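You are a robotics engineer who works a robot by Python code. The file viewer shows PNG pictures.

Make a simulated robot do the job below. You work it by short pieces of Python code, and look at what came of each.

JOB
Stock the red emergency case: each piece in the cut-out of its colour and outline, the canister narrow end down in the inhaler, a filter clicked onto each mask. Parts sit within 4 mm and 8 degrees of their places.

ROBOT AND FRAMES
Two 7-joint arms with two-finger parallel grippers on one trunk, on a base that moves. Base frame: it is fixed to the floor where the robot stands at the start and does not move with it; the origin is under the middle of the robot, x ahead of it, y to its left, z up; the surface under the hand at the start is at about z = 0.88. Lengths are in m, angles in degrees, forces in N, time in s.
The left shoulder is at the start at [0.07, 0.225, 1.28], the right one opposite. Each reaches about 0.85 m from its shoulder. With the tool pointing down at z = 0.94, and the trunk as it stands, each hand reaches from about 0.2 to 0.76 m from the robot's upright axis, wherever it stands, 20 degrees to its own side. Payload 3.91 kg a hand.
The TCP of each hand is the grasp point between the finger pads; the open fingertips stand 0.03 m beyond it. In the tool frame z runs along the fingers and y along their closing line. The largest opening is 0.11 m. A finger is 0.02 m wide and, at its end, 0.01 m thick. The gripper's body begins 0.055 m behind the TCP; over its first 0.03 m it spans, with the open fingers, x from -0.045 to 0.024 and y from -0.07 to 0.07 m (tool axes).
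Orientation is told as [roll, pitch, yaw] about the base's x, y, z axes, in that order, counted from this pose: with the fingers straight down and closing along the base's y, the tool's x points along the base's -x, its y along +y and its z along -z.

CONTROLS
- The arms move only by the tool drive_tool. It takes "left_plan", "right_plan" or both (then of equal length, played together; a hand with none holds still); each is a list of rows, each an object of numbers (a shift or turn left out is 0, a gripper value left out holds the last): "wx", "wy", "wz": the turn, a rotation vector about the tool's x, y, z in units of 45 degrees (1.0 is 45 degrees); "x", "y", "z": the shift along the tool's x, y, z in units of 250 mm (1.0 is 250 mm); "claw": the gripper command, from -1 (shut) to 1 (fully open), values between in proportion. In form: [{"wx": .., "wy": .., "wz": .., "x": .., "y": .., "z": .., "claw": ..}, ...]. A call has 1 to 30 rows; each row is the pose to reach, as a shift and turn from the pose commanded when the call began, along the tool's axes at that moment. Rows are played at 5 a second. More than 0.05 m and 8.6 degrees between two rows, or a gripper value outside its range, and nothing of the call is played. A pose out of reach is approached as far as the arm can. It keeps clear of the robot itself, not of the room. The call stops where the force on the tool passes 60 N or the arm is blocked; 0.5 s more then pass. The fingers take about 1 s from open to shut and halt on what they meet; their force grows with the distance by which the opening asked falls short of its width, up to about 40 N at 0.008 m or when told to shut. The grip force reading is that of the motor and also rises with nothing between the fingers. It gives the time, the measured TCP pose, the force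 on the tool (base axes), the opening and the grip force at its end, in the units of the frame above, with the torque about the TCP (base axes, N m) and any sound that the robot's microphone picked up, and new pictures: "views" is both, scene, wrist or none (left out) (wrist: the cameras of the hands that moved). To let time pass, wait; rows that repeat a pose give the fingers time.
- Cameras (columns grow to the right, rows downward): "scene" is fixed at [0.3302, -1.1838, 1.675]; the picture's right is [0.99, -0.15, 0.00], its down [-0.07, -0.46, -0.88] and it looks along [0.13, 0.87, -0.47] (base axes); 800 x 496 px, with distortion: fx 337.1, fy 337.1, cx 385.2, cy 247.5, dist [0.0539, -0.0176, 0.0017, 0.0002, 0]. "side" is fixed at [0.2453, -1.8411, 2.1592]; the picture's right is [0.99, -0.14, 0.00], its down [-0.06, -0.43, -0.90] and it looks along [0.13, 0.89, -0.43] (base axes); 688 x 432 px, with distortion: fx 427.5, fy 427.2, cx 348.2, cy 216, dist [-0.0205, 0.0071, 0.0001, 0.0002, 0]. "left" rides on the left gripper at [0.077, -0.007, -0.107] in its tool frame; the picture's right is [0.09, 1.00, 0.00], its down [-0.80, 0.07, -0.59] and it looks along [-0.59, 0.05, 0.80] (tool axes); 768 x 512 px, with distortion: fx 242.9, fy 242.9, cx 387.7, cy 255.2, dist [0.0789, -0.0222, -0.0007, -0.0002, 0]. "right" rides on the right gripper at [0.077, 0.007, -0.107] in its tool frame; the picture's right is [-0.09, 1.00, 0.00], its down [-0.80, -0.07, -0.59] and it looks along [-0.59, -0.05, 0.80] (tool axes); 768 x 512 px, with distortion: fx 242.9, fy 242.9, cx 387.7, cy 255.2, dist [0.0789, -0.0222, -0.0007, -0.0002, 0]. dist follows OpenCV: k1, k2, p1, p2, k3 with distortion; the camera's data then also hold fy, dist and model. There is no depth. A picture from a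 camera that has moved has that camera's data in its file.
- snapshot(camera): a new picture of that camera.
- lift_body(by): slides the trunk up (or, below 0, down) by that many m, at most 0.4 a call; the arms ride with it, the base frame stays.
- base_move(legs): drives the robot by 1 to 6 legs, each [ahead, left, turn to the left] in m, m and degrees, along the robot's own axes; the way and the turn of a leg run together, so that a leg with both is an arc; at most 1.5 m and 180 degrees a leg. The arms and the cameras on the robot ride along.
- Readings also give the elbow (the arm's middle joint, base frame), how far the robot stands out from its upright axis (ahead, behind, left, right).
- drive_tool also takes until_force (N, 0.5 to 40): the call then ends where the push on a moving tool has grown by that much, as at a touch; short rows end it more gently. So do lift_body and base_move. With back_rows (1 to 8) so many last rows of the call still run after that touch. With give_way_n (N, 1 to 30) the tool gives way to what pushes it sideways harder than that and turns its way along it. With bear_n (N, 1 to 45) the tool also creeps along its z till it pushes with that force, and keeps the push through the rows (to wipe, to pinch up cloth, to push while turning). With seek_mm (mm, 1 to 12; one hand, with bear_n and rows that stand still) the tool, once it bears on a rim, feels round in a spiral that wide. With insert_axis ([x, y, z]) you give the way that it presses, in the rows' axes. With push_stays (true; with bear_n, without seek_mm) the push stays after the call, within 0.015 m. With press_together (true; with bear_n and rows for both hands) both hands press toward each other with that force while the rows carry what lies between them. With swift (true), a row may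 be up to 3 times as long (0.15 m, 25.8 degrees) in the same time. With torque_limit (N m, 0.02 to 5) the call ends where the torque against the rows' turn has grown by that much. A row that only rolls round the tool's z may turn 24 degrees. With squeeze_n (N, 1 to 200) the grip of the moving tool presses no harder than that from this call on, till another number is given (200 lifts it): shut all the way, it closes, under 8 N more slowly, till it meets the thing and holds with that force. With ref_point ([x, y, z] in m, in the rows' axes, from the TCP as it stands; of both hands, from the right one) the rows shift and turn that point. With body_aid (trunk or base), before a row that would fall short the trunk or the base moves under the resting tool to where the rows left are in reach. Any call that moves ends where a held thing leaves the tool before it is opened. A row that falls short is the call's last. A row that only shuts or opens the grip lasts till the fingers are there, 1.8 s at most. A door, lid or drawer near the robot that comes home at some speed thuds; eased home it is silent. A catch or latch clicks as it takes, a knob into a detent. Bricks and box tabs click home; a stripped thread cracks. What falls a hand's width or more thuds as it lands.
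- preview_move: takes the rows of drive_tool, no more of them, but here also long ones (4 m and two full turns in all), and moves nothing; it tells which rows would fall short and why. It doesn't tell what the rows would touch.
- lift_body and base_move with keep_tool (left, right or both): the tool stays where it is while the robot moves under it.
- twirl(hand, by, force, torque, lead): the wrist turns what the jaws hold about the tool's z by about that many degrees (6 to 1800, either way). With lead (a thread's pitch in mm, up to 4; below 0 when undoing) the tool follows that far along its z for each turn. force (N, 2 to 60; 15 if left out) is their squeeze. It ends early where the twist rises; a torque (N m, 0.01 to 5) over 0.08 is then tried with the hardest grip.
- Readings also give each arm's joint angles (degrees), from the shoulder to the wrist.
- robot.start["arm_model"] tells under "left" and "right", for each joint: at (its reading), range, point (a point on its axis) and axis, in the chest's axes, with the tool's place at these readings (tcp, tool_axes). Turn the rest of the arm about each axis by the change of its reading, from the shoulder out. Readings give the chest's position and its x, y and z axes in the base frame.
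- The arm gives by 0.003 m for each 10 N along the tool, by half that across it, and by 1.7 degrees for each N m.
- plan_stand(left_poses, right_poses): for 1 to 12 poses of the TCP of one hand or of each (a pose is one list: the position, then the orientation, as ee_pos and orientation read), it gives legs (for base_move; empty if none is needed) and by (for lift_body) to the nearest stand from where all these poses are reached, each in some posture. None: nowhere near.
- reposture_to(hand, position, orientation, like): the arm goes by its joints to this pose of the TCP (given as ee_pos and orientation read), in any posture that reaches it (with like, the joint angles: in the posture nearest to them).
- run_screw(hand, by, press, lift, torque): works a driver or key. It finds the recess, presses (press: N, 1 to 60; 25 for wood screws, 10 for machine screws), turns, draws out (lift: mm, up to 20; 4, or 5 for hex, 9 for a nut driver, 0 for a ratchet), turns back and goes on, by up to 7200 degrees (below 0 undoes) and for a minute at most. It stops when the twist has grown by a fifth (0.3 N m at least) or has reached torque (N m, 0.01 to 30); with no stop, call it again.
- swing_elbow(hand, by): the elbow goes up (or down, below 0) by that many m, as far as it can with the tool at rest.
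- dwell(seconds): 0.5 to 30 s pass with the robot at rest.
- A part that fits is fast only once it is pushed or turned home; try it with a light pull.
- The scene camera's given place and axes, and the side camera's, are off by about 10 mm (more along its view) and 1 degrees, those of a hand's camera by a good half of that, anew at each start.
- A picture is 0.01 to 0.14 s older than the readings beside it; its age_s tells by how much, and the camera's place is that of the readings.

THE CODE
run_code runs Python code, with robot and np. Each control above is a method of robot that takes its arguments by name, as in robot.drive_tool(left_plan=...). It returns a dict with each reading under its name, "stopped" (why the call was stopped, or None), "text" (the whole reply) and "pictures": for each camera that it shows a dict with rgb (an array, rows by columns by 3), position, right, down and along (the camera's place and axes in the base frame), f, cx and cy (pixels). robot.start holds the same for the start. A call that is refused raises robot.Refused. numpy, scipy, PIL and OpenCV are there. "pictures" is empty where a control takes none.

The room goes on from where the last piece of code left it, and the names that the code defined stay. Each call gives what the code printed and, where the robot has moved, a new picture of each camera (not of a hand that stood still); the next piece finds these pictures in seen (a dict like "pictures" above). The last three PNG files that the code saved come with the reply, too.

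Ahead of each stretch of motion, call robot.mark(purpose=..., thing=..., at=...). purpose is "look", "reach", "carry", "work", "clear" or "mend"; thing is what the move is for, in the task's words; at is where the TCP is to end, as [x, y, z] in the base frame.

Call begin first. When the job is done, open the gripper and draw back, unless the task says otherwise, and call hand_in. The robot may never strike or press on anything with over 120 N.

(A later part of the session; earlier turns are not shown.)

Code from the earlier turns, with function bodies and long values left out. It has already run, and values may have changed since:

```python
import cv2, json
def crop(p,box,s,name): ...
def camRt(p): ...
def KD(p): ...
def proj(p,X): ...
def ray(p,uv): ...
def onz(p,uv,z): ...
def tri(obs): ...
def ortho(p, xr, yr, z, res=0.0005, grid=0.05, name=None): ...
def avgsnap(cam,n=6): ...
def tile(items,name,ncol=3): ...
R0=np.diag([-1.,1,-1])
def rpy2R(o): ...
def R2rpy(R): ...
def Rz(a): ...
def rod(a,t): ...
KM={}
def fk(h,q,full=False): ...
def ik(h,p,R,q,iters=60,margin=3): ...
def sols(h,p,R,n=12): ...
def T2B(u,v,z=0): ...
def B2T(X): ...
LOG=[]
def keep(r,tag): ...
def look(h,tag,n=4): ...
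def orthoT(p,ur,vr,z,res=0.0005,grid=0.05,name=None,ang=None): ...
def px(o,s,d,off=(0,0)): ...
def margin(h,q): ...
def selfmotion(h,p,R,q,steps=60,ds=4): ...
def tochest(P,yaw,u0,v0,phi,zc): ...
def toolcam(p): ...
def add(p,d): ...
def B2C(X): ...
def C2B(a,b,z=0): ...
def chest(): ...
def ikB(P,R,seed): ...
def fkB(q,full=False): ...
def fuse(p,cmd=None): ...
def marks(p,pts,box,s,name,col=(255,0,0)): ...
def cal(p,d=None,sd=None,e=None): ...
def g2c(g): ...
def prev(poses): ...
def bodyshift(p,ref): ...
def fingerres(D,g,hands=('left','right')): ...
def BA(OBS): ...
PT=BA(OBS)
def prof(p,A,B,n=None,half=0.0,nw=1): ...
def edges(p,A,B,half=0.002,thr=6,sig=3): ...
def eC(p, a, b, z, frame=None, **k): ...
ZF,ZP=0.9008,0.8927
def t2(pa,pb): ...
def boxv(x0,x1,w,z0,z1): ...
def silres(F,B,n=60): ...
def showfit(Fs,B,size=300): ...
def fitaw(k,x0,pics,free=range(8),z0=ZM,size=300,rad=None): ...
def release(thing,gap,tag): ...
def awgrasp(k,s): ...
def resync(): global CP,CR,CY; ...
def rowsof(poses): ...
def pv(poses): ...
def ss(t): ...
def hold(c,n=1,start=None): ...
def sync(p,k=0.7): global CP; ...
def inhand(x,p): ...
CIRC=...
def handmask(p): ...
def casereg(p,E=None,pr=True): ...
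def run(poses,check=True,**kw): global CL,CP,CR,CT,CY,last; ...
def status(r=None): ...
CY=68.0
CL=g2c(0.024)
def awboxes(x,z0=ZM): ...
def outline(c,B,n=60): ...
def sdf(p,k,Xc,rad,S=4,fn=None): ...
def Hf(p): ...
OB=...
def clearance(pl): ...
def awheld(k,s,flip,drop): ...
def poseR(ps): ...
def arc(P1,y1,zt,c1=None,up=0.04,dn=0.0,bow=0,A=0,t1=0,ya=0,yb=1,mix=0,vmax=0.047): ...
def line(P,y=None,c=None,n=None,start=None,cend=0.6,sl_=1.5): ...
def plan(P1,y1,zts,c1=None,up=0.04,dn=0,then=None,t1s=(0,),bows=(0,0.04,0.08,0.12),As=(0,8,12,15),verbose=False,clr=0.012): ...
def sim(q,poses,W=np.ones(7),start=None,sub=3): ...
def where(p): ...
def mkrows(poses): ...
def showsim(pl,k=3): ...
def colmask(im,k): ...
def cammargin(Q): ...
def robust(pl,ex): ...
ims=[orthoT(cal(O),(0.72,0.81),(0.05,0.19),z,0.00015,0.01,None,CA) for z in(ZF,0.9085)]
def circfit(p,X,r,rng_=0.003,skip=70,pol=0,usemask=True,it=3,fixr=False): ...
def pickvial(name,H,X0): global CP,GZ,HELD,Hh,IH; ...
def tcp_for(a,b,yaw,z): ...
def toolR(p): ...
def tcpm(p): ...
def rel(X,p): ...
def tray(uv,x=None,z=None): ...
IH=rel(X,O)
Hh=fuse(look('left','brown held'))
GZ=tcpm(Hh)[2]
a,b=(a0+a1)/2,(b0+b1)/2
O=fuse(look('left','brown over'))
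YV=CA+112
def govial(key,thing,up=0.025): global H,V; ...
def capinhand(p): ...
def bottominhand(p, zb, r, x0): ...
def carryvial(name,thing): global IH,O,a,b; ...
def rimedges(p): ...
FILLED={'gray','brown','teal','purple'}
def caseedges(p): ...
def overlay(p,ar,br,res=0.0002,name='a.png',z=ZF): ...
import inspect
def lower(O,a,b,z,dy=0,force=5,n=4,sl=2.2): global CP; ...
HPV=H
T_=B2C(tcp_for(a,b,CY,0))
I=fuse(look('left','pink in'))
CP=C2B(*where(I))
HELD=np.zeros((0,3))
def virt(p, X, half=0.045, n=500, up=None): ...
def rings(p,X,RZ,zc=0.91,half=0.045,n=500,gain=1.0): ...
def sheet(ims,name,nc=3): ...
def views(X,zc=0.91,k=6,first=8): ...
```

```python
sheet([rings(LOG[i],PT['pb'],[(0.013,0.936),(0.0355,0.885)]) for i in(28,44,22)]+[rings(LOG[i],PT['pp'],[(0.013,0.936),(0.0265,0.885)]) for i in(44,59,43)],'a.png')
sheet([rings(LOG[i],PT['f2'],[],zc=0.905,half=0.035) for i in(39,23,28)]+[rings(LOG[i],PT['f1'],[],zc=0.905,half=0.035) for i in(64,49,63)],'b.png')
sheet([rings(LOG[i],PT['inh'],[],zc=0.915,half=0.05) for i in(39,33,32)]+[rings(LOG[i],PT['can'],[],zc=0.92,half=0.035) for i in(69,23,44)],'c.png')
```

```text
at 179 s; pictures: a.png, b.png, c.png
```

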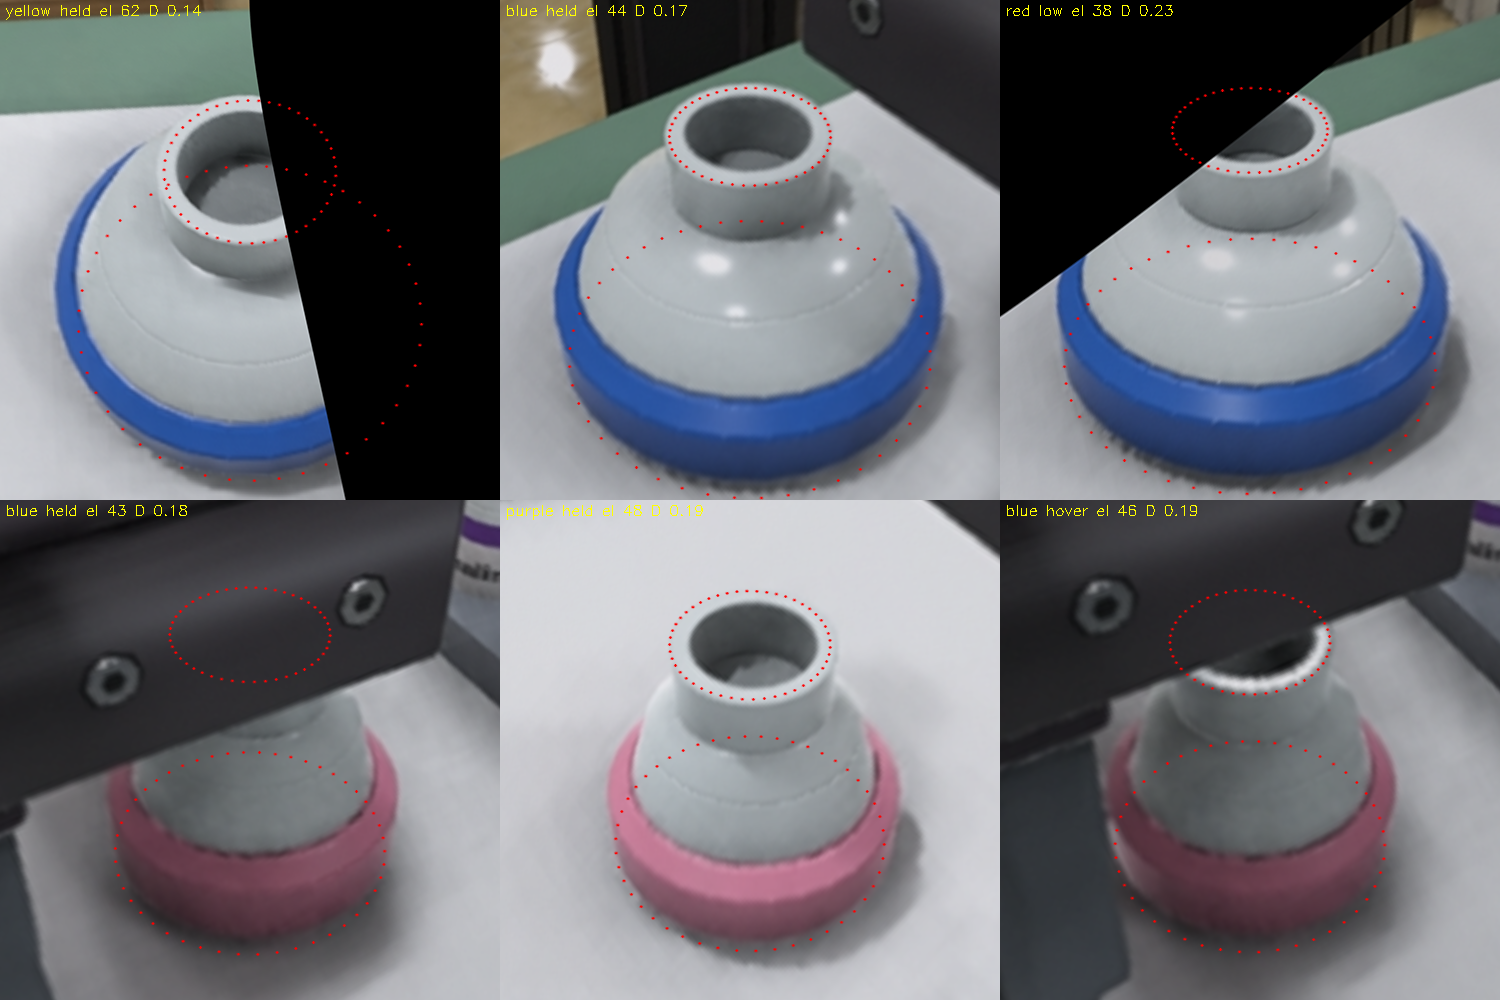

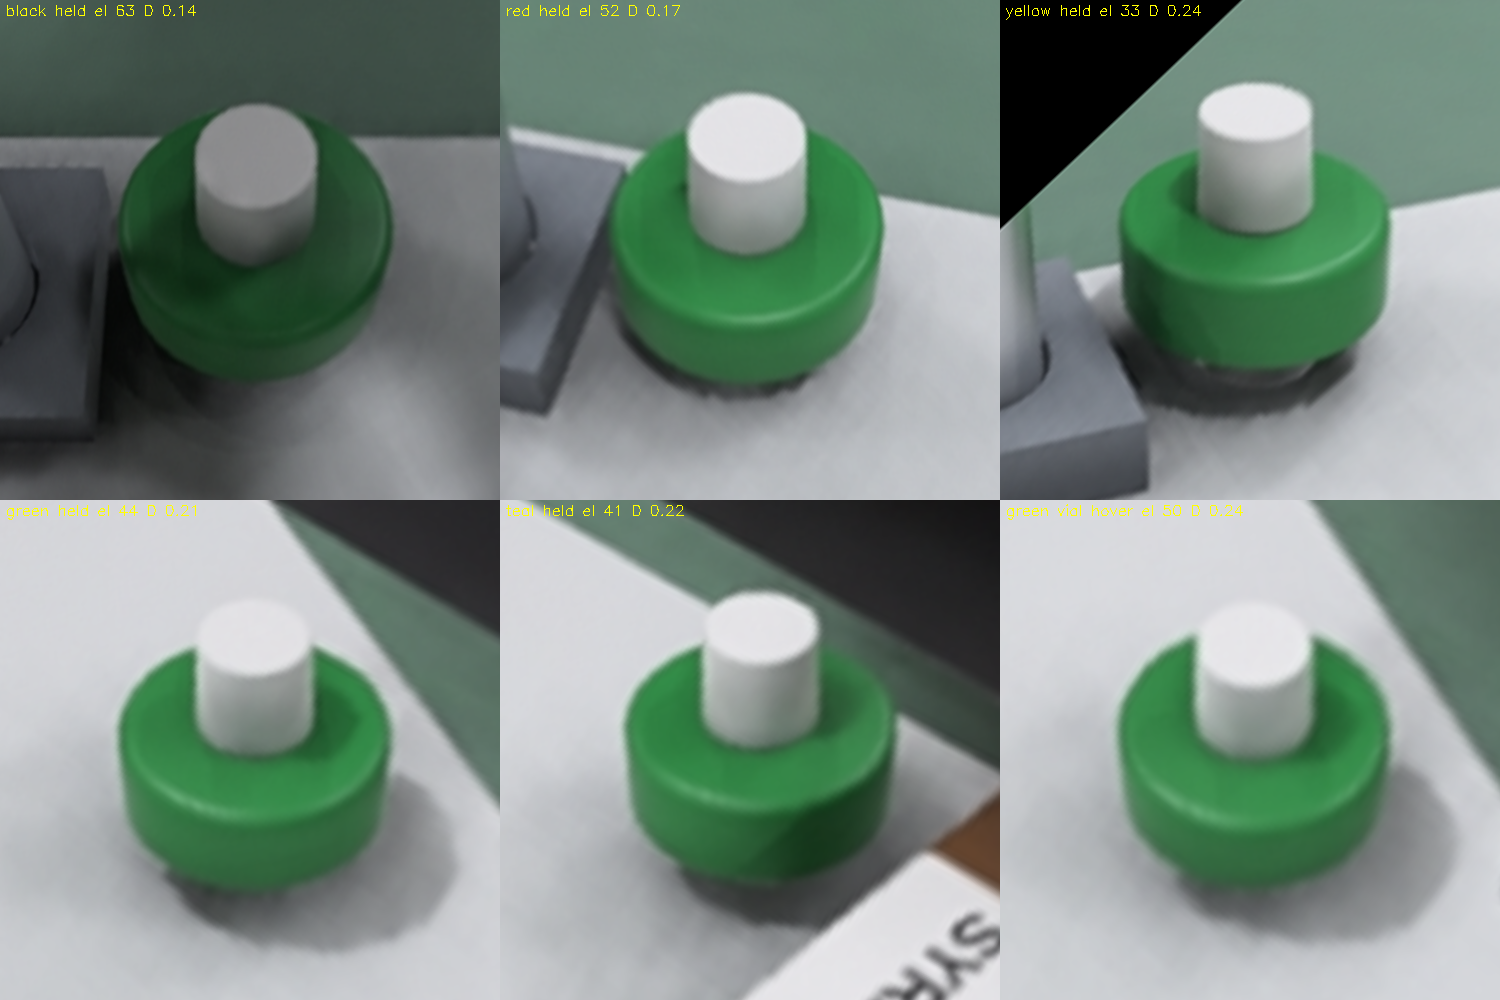

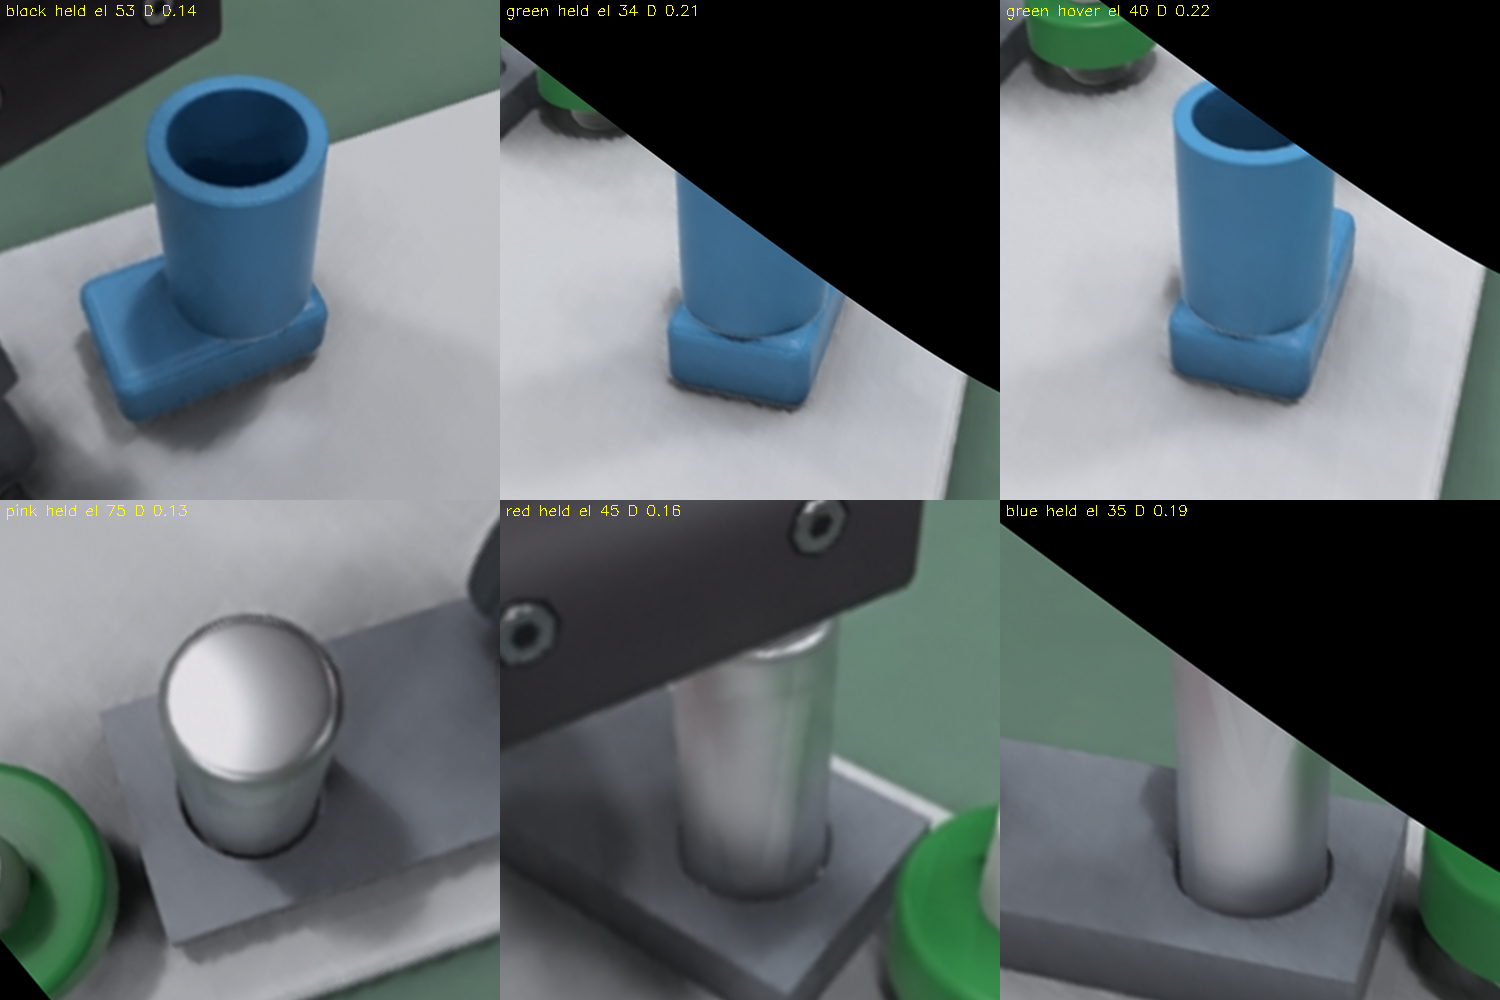

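```python
def zfit(ids,X,r,zs,**k):
    import io,contextlib
    out=[]
    for z in zs:
        with contextlib.redirect_stdout(io.StringIO()):
            R=[circfit(LOG[i] if isinstance(i,int) else i,np.r_[X[:2],z],r,0.0025,**k) for i in ids]
        P=np.array([B2T(x[0])[:2] for x in R]); out.append(P)
        print(round(z,4),'mean',P.mean(0).round(4),'spread mm',(np.sqrt(((P-P.mean(0))**2).sum(1).mean())*1000).round(2),'r',np.round([x[1]*1000 for x in R],1))
    return out
_=zfit([44,43,27,69,68],PT['pb'],0.010,[0.934,0.935,0.936,0.937,0.938],skip=0,pol=1)
_=zfit([59,58,69,68,8],PT['pp'],0.010,[0.934,0.935,0.936,0.937],skip=0,pol=1)
_=zfit([39,38,32],PT['inh'],0.0122,[0.944,0.945,0.946,0.947,0.948],skip=0,pol=1)
# neck foot: near-side ray against cylinder
ims=[rings(LOG[44],PT['pb'],[(0.013,0.936),(0.013,0.924),(0.0353,0.887)],zc=0.915),rings(LOG[59],PT['pp'],[(0.013,0.935),(0.013,0.923),(0.0263,0.887)],zc=0.915),
 rings(LOG[28],PT['f2'],[(0.0075,0.925),(0.0075,0.910),(0.019,0.9095),(0.019,0.897),(0.0095,0.8868)],zc=0.905,half=0.035,gain=1.3)]
sheet(ims,'a.png')
```

```text
0.934 mean [ 0.4662 -0.3045] spread mm 1.21 r [10.5 10.4 10.5  8.6 10.1]
0.935 mean [ 0.4667 -0.3046] spread mm 1.4 r [10.3 10.3 10.4 10.2 10. ]
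0.936 mean [ 0.468 -0.305] spread mm 0.91 r [10.2 10.3 10.4 10.1 10. ]
0.937 mean [ 0.4694 -0.3055] spread mm 0.92 r [10.1 10.2 10.3 10.   9.9]
0.938 mean [ 0.4708 -0.3059] spread mm 1.45 r [10.  10.1 10.2  9.9  9.8]
0.934 mean [ 0.6297 -0.2621] spread mm 1.91 r [10.5 10.4 10.3 10.  10.1]
0.935 mean [ 0.6303 -0.2625] spread mm 1.08 r [10.4 10.3  9.6 10.  10.1]
0.936 mean [ 0.6308 -0.2627] spread mm 0.34 r [10.3 10.3 10.3  9.9 10. ]
Traceback (most recent call last):
  File "code99", line 11, in <module>
    _=zfit([59,58,69,68,8],PT['pp'],0.010,[0.934,0.935,0.936,0.937],skip=0,pol=1)
  File "code99", line 6, in zfit
    R=[circfit(LOG[i] if isinstance(i,int) else i,np.r_[X[:2],z],r,0.0025,**k) for i in ids]
       ~~~~~~~^^^^^^^^^^^^^^^^^^^^^^^^^^^^^^^^^^^^^^^^^^^^^^^^^^^^^^^^^^^^^^^^
  File "code74", line 16, in circfit
    v=least_squares(lambda v:np.r_[(A@v-B)/0.00015,v[2]/(1e-5 if fixr else 0.002),v[:2]/0.005],np.zeros(3),loss='cauchy').x
      ~~~~~~~~~~~~~^^^^^^^^^^^^^^^^^^^^^^^^^^^^^^^^^^^^^^^^^^^^^^^^^^^^^^^^^^^^^^^^^^^^^^^^^^^^^^^^^^^^^^^^^^^^^^^^^^^^^^
  File "code74", line 16, in <lambda>
    v=least_squares(lambda v:np.r_[(A@v-B)/0.00015,v[2]/(1e-5 if fixr else 0.002),v[:2]/0.005],np.zeros(3),loss='cauchy').x
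                                    ~^~
ValueError: matmul: Input operand 1 has a mismatch in its core dimension 0, with gufunc signature (n?,k),(k,m?)->(n?,m?) (size 3 is different from 0)
at 179 s; pictures: none, as the robot has not moved
```

```python
ZK=0.9363; PT['pb']=T2B(0.4684,-0.3052,ZK); PT['pp']=T2B(0.6309,-0.2628,ZK)
_=zfit([39,38],PT['inh'],0.0122,[0.944,0.945,0.946,0.947,0.948],skip=0,pol=1)
ims=[rings(LOG[44],PT['pb'],[(0.013,ZK),(0.013,0.924),(0.0353,0.887)],zc=0.915),rings(LOG[59],PT['pp'],[(0.013,ZK),(0.013,0.924),(0.0263,0.887)],zc=0.915),
 rings(LOG[28],PT['f2'],[(0.0075,0.925),(0.0075,0.910),(0.019,0.9095),(0.019,0.897),(0.0095,0.8868)],zc=0.905,half=0.035,gain=1.3)]
sheet(ims,'a.png')
GK=ZK-0.010+0.032; print(GK)
V=PT['pp']; ob=OB.pop('pp')
pl=plan(np.r_[V[:2],0.985],YV,(1.0,1.005),g2c(0.042),up=0.044,dn=0.006,then=GK,clr=0.009); showsim(pl)
```

```text
0.944 mean [ 0.6257 -0.4578] spread mm 0.47 r [12.  11.9]
0.945 mean [ 0.626 -0.457] spread mm 0.45 r [11.8 11.8]
0.946 mean [ 0.6264 -0.4562] spread mm 0.46 r [11.7 11.7]
0.947 mean [ 0.6267 -0.4553] spread mm 0.51 r [11.5 11.6]
0.948 mean [ 0.627  -0.4545] spread mm 0.58 r [11.4 11.5]
0.9583
plan: bow 0 lean 0 mix 0 end lean 0 yaw span 0 1 zt 1.0 rows 13 clear 0.014 vt
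sim [[-4, 13, 82, 83, 49, -97, 34], [-11, 6, 60, 99, 56, -105, 50], [-14, 8, 35, 105, 60, -106, 73], [-5, 14, 12, 100, 61, -106, 94], [8, 10, 2, 87, 60, -101, 102]]
at 179 s; pictures: scene, side, a.png
```

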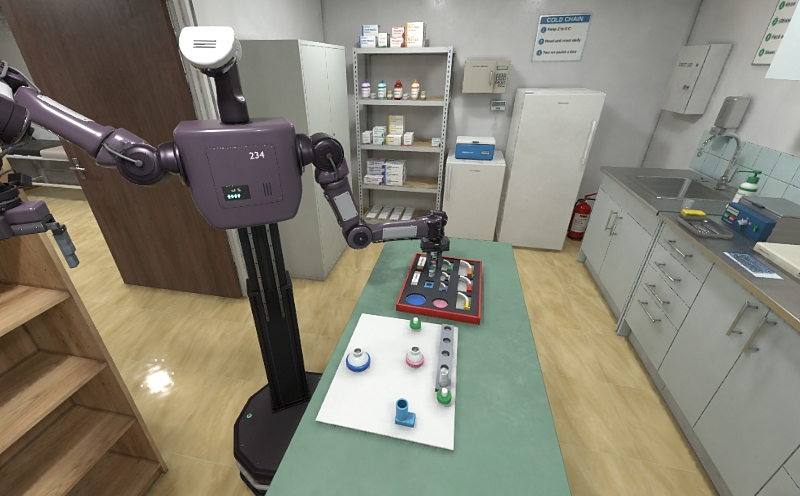

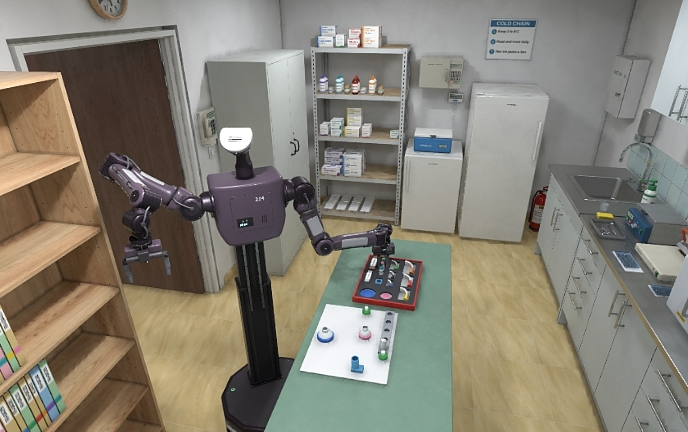

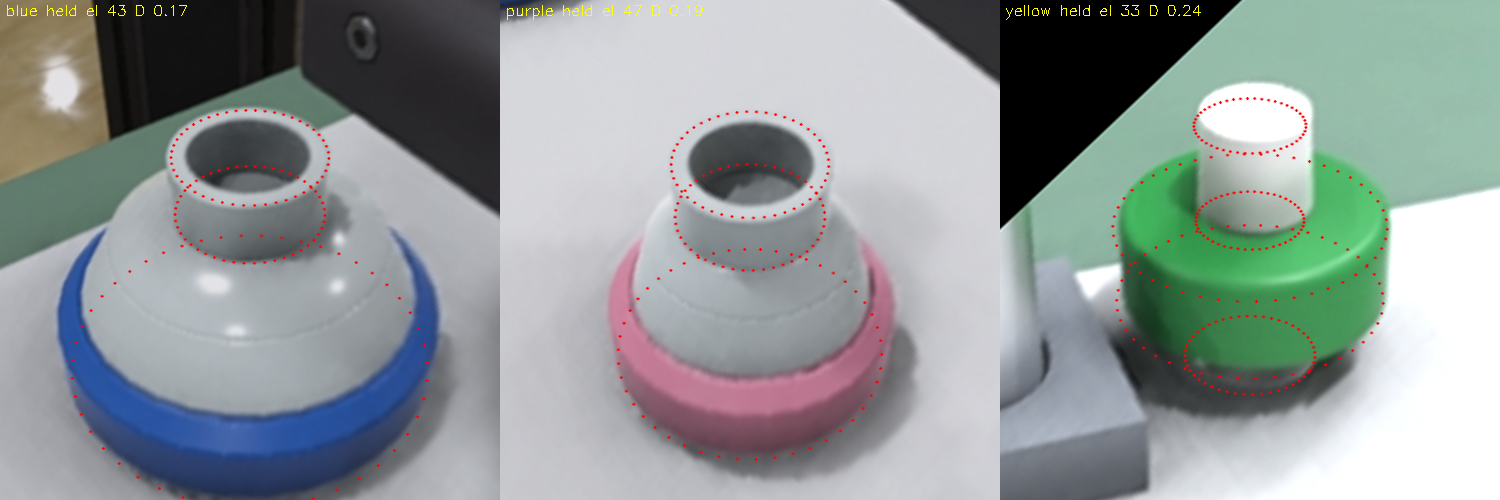

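```python
robot.mark(purpose='reach',thing='pink mask',at=[*V[:2].tolist(),GK])
run(pl); OB['vpk2']=(C2B(*CIRC['pinkv'][:2])[:2],0.011,0.942); H=fuse(look('left','pink mask hover'))
X,r=circfit(H,V,0.0102,0.004,skip=0,pol=1); print(X-V,r, rel(X,H))
sheet([rings(H,X,[(r,ZK),(0.013,ZK),(0.013,0.924),(0.0263,0.887)],zc=0.915,n=700)],'a.png',1)
```

```text
t 182.8 T [ 0.6303 -0.2622  0.9852] err [-0.6  0.6  0.2] ori [0.1, 0.1, 90.1] F [-0.9, 0.4, -0.8] gap 0.0417 grip 0.1 q [   7   10    3   88   59 -101  102] zc 1.4422
pic 73 left pink mask hover
circle [ 0.631  -0.262   0.9363] r 0.0103 n 72 mad 0.06
[0.00035209 0.00067964 0.        ] 0.010265840045055657 [ 0.00119989 -0.00036745 -0.04829129]
at 183 s; pictures: scene, left, side, a.png
```

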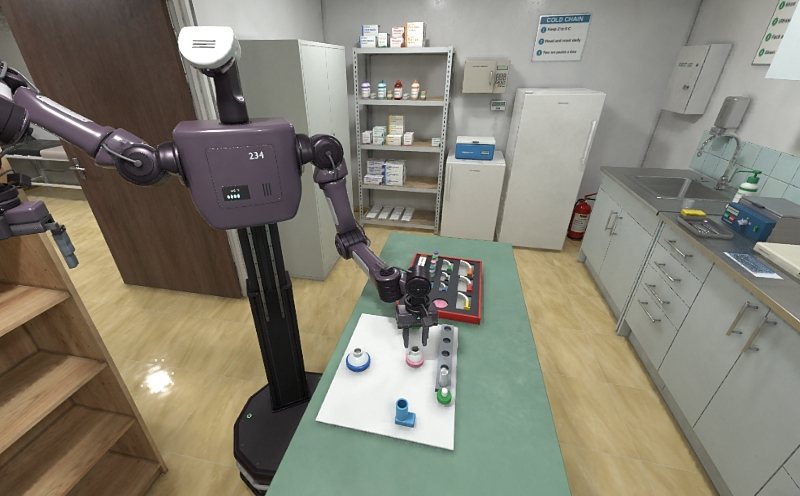

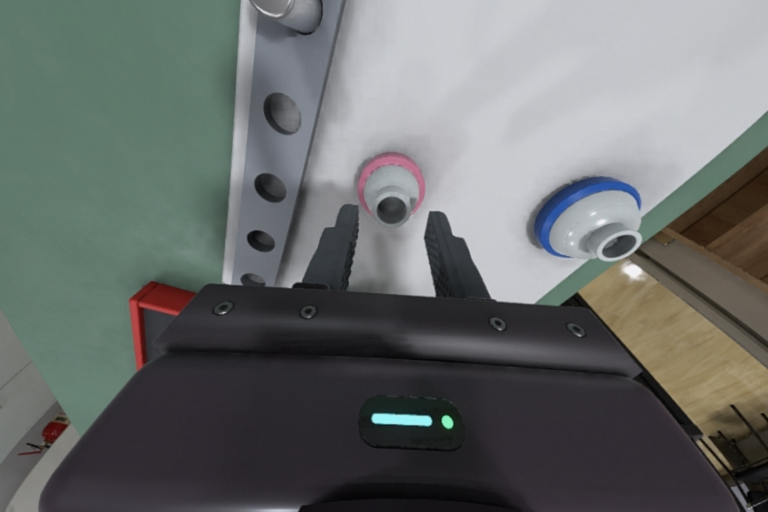

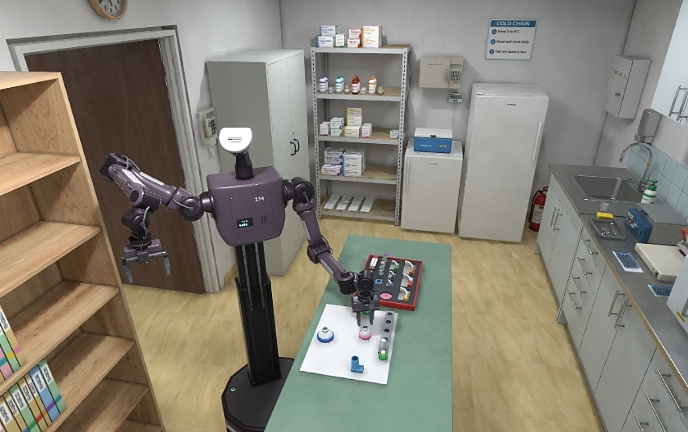

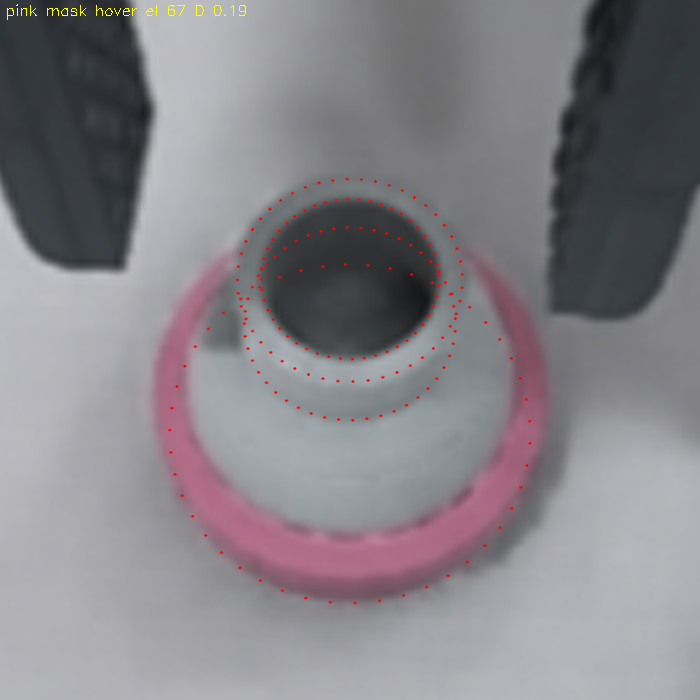

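```python
def pickmask(name,H,X0,R):
    global CP,HELD,GZ,IH,Hh
    X,r=circfit(H,np.r_[X0[:2],ZK],0.0102,0.004,skip=0,pol=1); assert 0.0095<r<0.011
    CP=CP+0.8*(tcpm(H)-CP)
    pl=line(np.r_[X[:2],GK],n=3); pl+=hold(-1,start=pl[-1]); run(pl)
    Hh=fuse(look('left',name+' held')); sync(Hh,0.5); GZ=tcpm(Hh)[2]
    X,r=circfit(Hh,np.r_[tcpm(Hh)[:2],ZK],r,0.003,skip=0,usemask=False,pol=1); IH=rel(X,Hh); print('in hand',IH.round(4))
    t=np.linspace(0,2*np.pi,12,endpoint=False); HELD=np.c_[R*np.cos(t),R*np.sin(t),0*t+GZ-0.885]
    sheet([rings(Hh,X,[(r,ZK),(0.013,ZK),(0.013,0.924),(R,0.887)],zc=0.915,n=700)],'a.png',1)
pickmask('pink mask',H,V,0.0265)
a,b,_=CIRC['pmask']; Pt=tcp_for(a,b,CY,GZ+0.025)
pl=plan(Pt,CY,(1.025,1.035),up=0.04,dn=0.025,then=GZ+0.005,clr=0.009); showsim(pl)
```

```text
circle [ 0.631  -0.262   0.9363] r 0.0103 n 72 mad 0.06
t 185.8 T [ 0.6296 -0.2614  0.958 ] err [-1.4  0.6 -0.3] ori [-0.2, 0.2, 89.6] F [0.9, 0.3, 1.8] gap 0.0266 grip 11.7 q [  8   5   7  84  58 -95  99] zc 1.4422
pic 74 left pink mask held
sync mm [-0.9 -0.6 -0.5]
circle [ 0.6305 -0.2635  0.9363] r 0.0101 n 72 mad 0.08
in hand [-0.001  -0.     -0.0215]
plan: bow 0 lean 0 mix 0 end lean 0 yaw span 0 1 zt 1.025 rows 9 clear 0.027 f1
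sim [[0, 18, 7, 98, 60, -111, 100], [-9, 15, 29, 101, 59, -111, 79], [-4, 10, 46, 92, 58, -101, 62]]
at 186 s; pictures: scene, left, side, a.png
```

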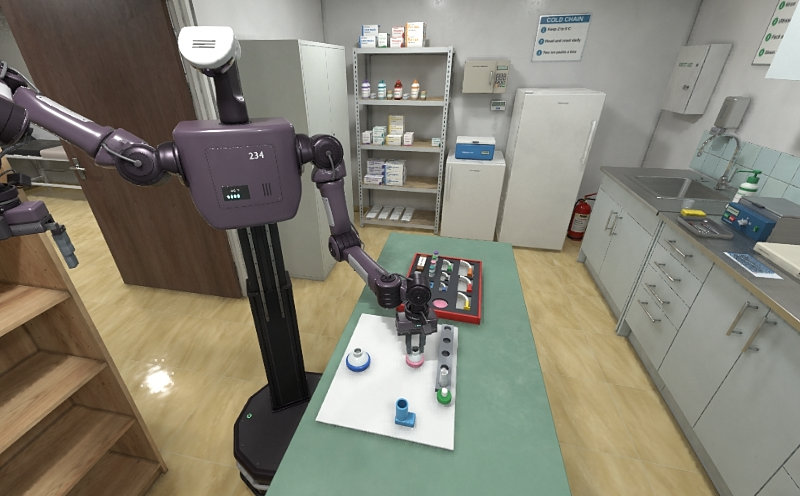

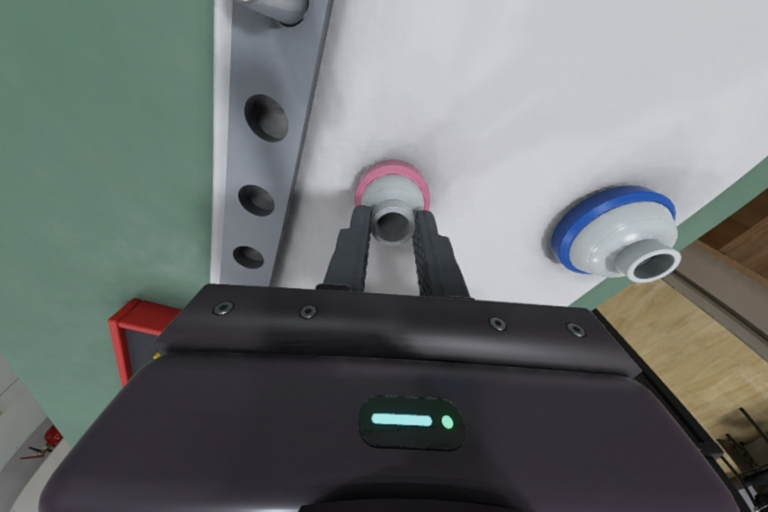

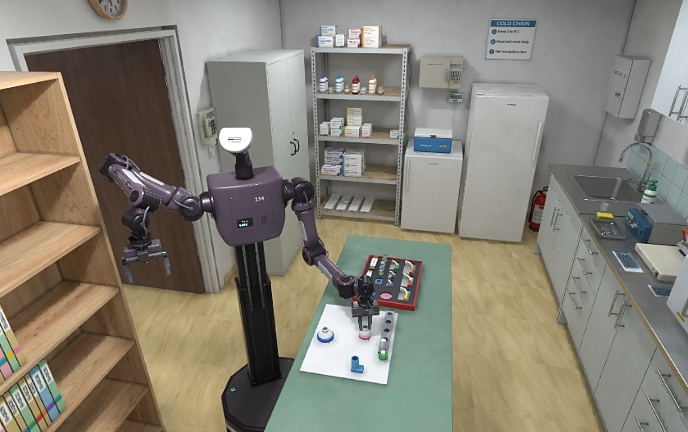

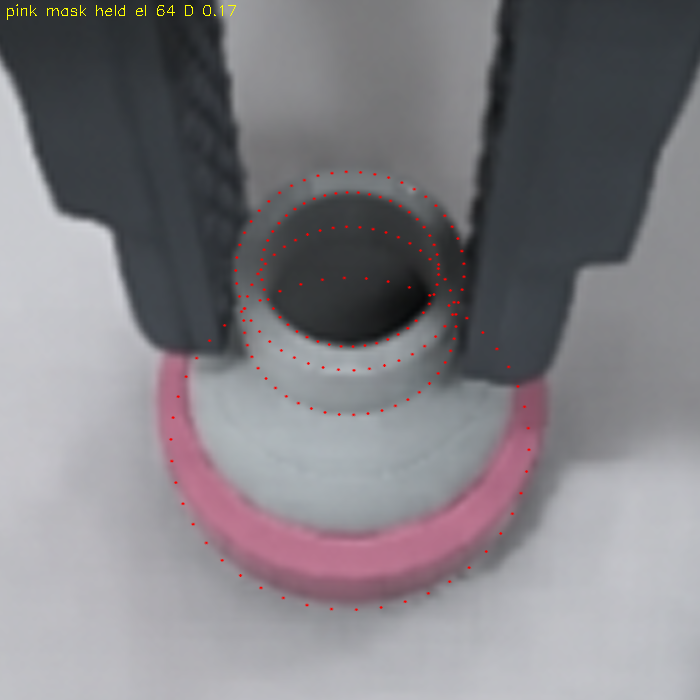

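```python
robot.mark(purpose='carry',thing='pink mask to its cut-out',at=[*Pt[:2].tolist(),GZ+0.006])
run(pl); O=fuse(look('left','pink mask over')); casereg(O)
def neckinhand(p):
    X,r=circfit(p,tcpm(p)+toolR(p)@R0@IH,0.0102,0.002,skip=0,usemask=False,pol=1); return rel(X,p),X
ih,X=neckinhand(O); print(ih, bottominhand(O,GZ-0.8868,0.0263,ih)); print(where(O),B2C(tcp_for(a,b,CY,0)))
o,v,_,_=casereg(O,pr=False); Xp=C2B(a+o[0],b+o[1],0)
sheet([rings(O,X,[(0.0102,X[2]),(0.0263,X[2]-0.0495)],zc=0.92,n=600),rings(O,Xp,[(CIRC['pmask'][2],ZF+v[3])],zc=0.92,n=600)],'a.png',2)
```

```text
t 188.7 T [0.6818 0.0237 0.9819] err [-2.   3.3 -0.9] ori [0.1, 0.3, 89.5] F [-0.7, 0.4, -0.9] gap 0.0266 grip 12.0 q [  -4    9   48   92   57 -101   61] zc 1.4424
pic 75 left pink mask over
pink mask over n 70 case seen at offset mm [-0.99  1.85] deg -0.03 dz 0.07 mad 0.17
circle [0.6822 0.0222 0.9606] r 0.0102 n 72 mad 0.06
[-9.97095122e-04 -9.22093210e-06 -2.14991028e-02] [-7.66527516e-05  1.05183645e-03]
[0.6816 0.0451 0.9821] [0.68264297 0.04427521 0.        ]
at 189 s; pictures: scene, left, side, a.png
```

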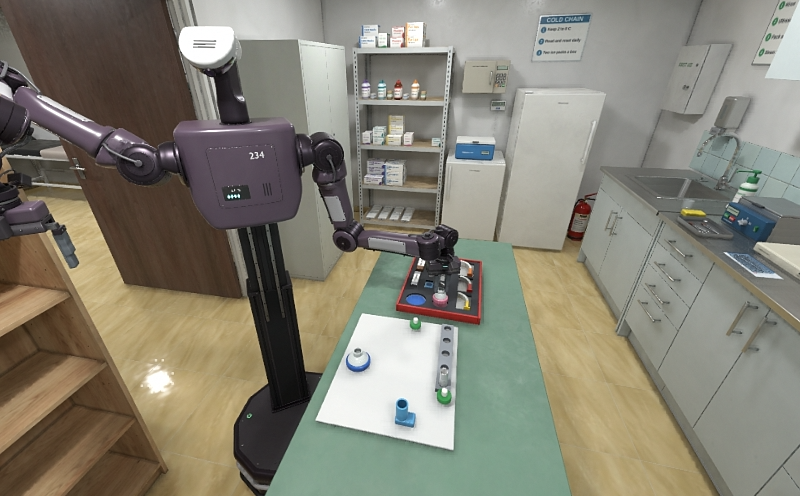

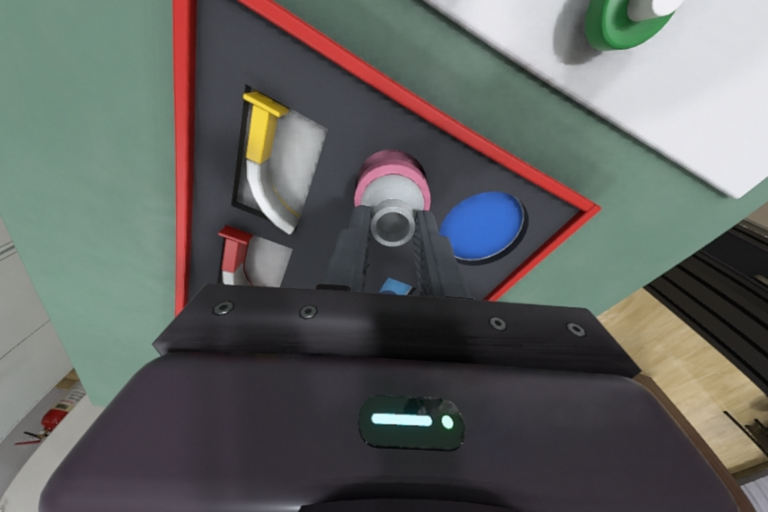

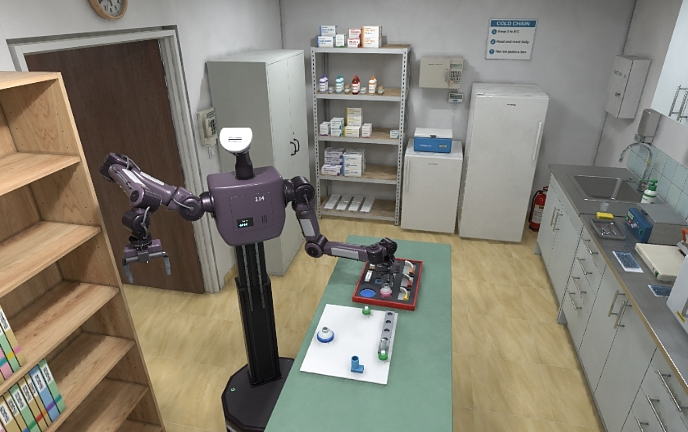

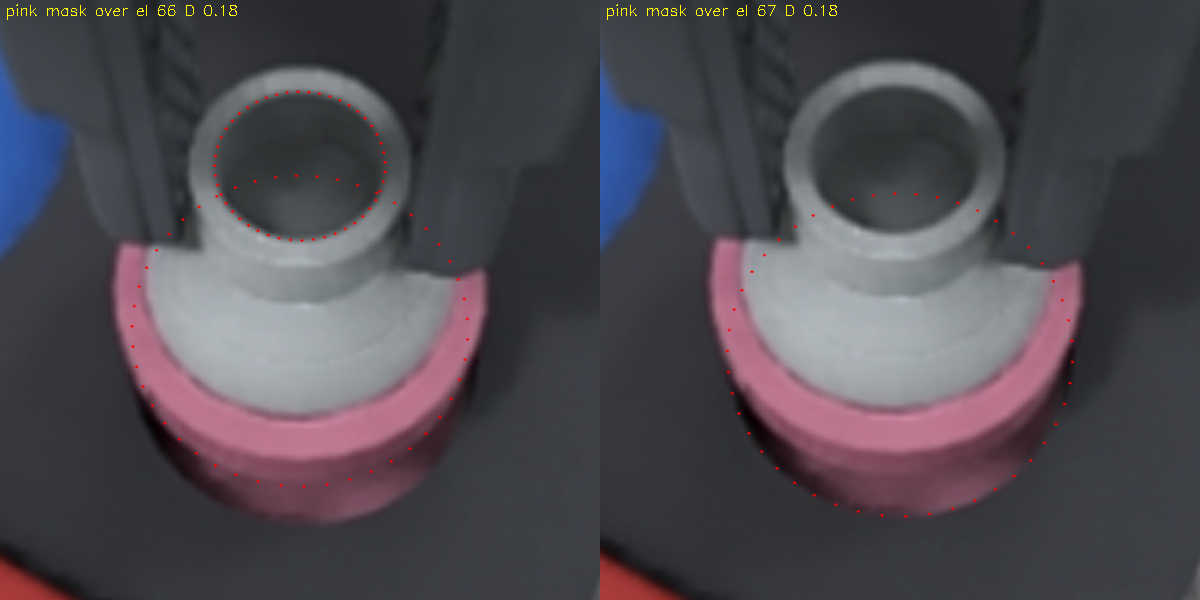

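```python
IH[:2]=[-0.0004,0.0001]; T_=B2C(tcp_for(a,b,CY,0)); print(T_)
print(lower(O,T_[0]+0.0002,T_[1],GZ+0.002,n=5,force=4))
I=fuse(look('left','pink mask in')); print(where(I), GZ+0.0057)
tile([(I,(300,120,490,320),4)],'a.png',1)
```

```text
[0.68296828 0.04381052 0.        ]
shift mm [ 1.6 -1.3] z meas 0.9821
t 190.1 T [0.6849 0.0203 0.9699] err [0.6 0.3 0. ] ori [0.0, 0.3, 89.8] F [-0.6, 0.0, -0.5] gap 0.0266 grip 12.4 q [ -2   8  49  90  57 -98  60] zc 1.4424
    ["stopped in row 4 (left hand): the force on the tool changed by as much as was asked; the commanded pose now lies on the row's line, as far along as the tool got"]
stopped in row 4 (left hand): the force on the tool changed by as much as was asked; the commanded pose now lies on the row's line, as far along as the tool got
pic 76 left pink mask in
[0.684  0.0423 0.9698] 0.9634957966653805
at 190 s; pictures: scene, left, side, a.png
```

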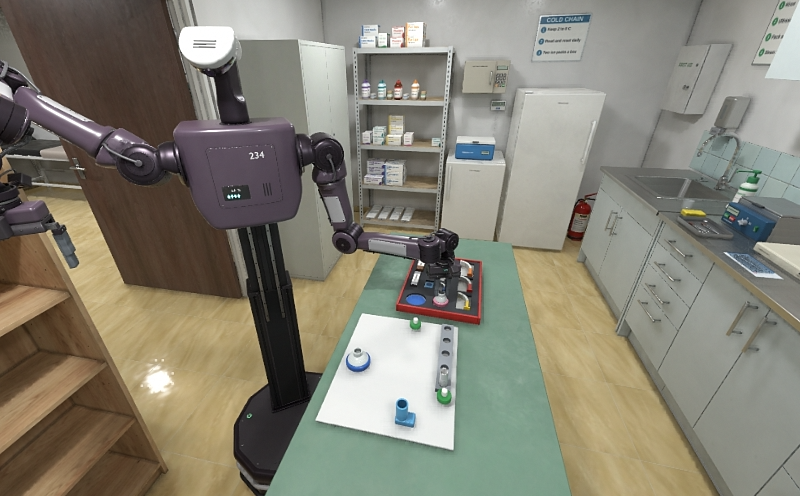

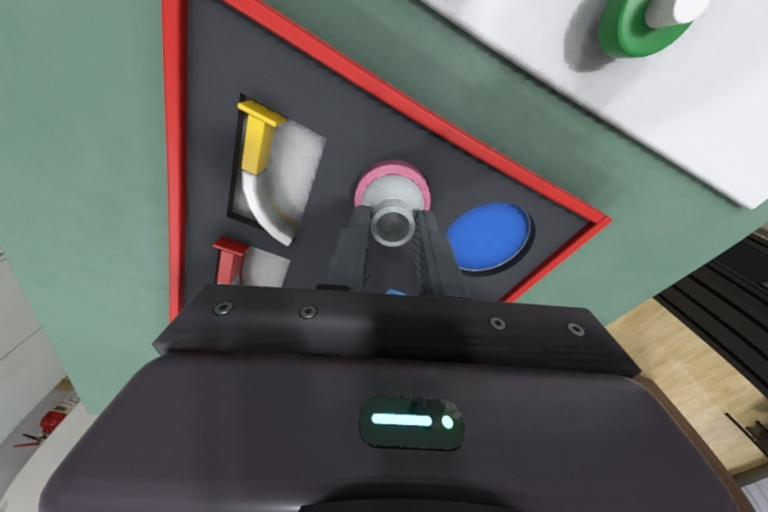

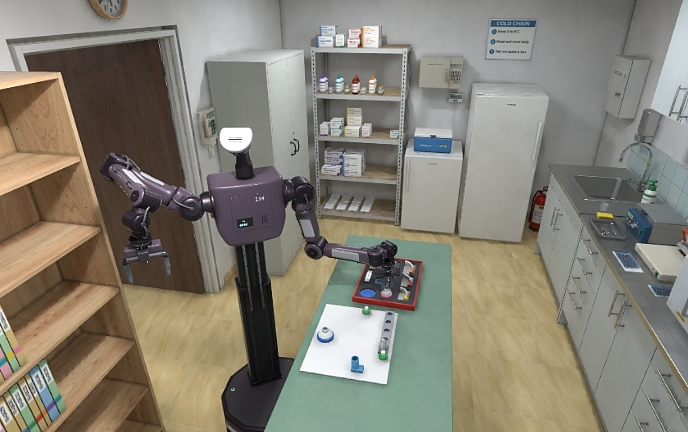

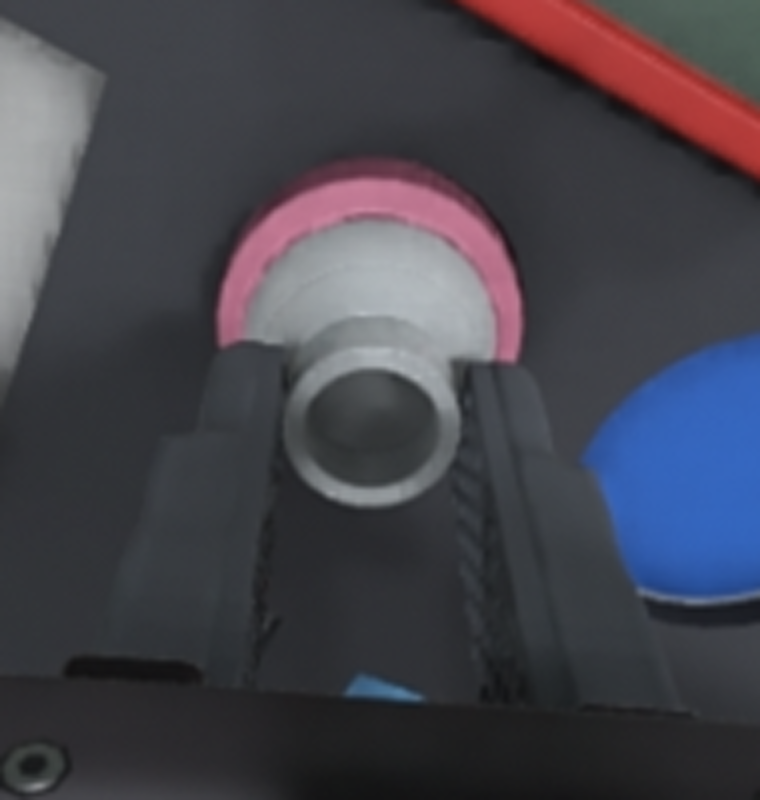

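```python
o,v,_,_=casereg(I); Xp=C2B(a+o[0],b+o[1],0); ih,X=neckinhand(I); print(ih,B2C(X)-[*o,v[3]])
sheet([rings(I,Xp,[],zc=0.905,n=700,half=0.04,gain=1.8),rings(I,Xp,[(CIRC['pmask'][2],ZF+v[3])],zc=0.905,n=700,half=0.04,gain=1.8)],'a.png',2)
# pocket circle from the hover picture
o2,v2,_,_=casereg(O); Xq,rq=circfit(O,C2B(a+o2[0],b+o2[1],ZF+v2[3]),0.0284,0.002,skip=0); print(B2C(Xq)-[*o2,0],rq)
```

```text
pink mask in n 66 case seen at offset mm [-0.04  1.58] deg -0.14 dz -0.2 mad 0.2
circle [0.6855 0.019  0.9481] r 0.0102 n 72 mad 0.06
[-9.99262384e-04 -1.35918323e-05 -2.15011473e-02] [0.68445297 0.04132862 0.94831861]
pink mask over n 70 case seen at offset mm [-0.99  1.85] deg -0.03 dz 0.07 mad 0.17
circle [0.6833 0.0216 0.9009] r 0.0284 n 46 mad 0.4
[0.68310406 0.04356052 0.90086847] 0.028435465992142018
at 190 s; pictures: a.png
```

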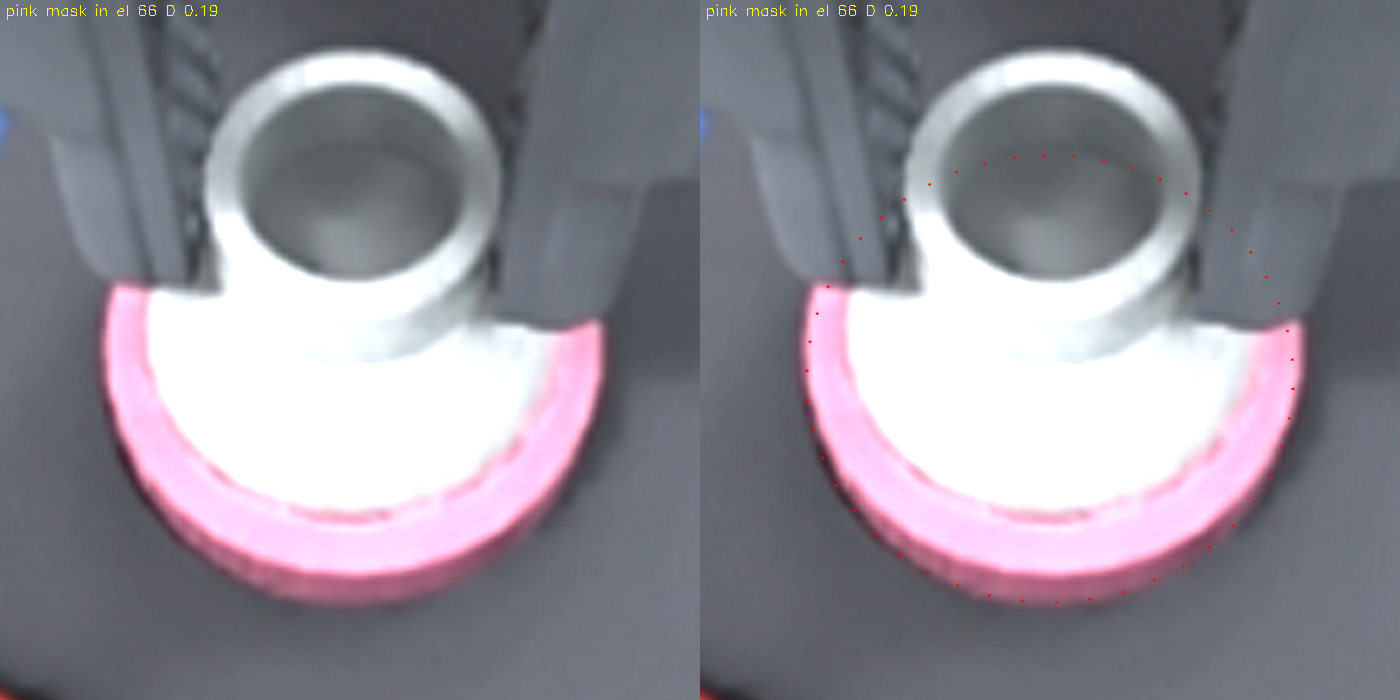

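```python
m=where(I); CP=C2B(*m)
P1=C2B(m[0]-0.0011,m[1]+0.0017,m[2]+0.0003)
pl=[(P1,CY,CL,np.zeros(2))]; pl+=line(np.r_[P1[:2],GZ+0.001],n=3,start=pl[-1])
print(run(pl,until_force=4))
I=fuse(look('left','pink mask in2')); print(where(I), GZ+0.0057)
tile([(I,(300,120,490,320),4)],'a.png',1)
```

```text
t 191.4 T [0.6851 0.0195 0.9644] err [ 1.  -0.7  0. ] ori [0.2, 0.2, 89.6] F [-1.0, -0.6, 2.4] gap 0.0266 grip 11.7 q [ -1   7  49  89  57 -97  59] zc 1.4424
    ["stopped in row 4 (left hand): the force on the tool changed by as much as was asked; the commanded pose now lies on the row's line, as far along as the tool got"]
stopped in row 4 (left hand): the force on the tool changed by as much as was asked; the commanded pose now lies on the row's line, as far along as the tool got
pic 77 left pink mask in2
[0.6832 0.0426 0.9646] 0.9634957966653805
at 191 s; pictures: scene, left, side, a.png
```

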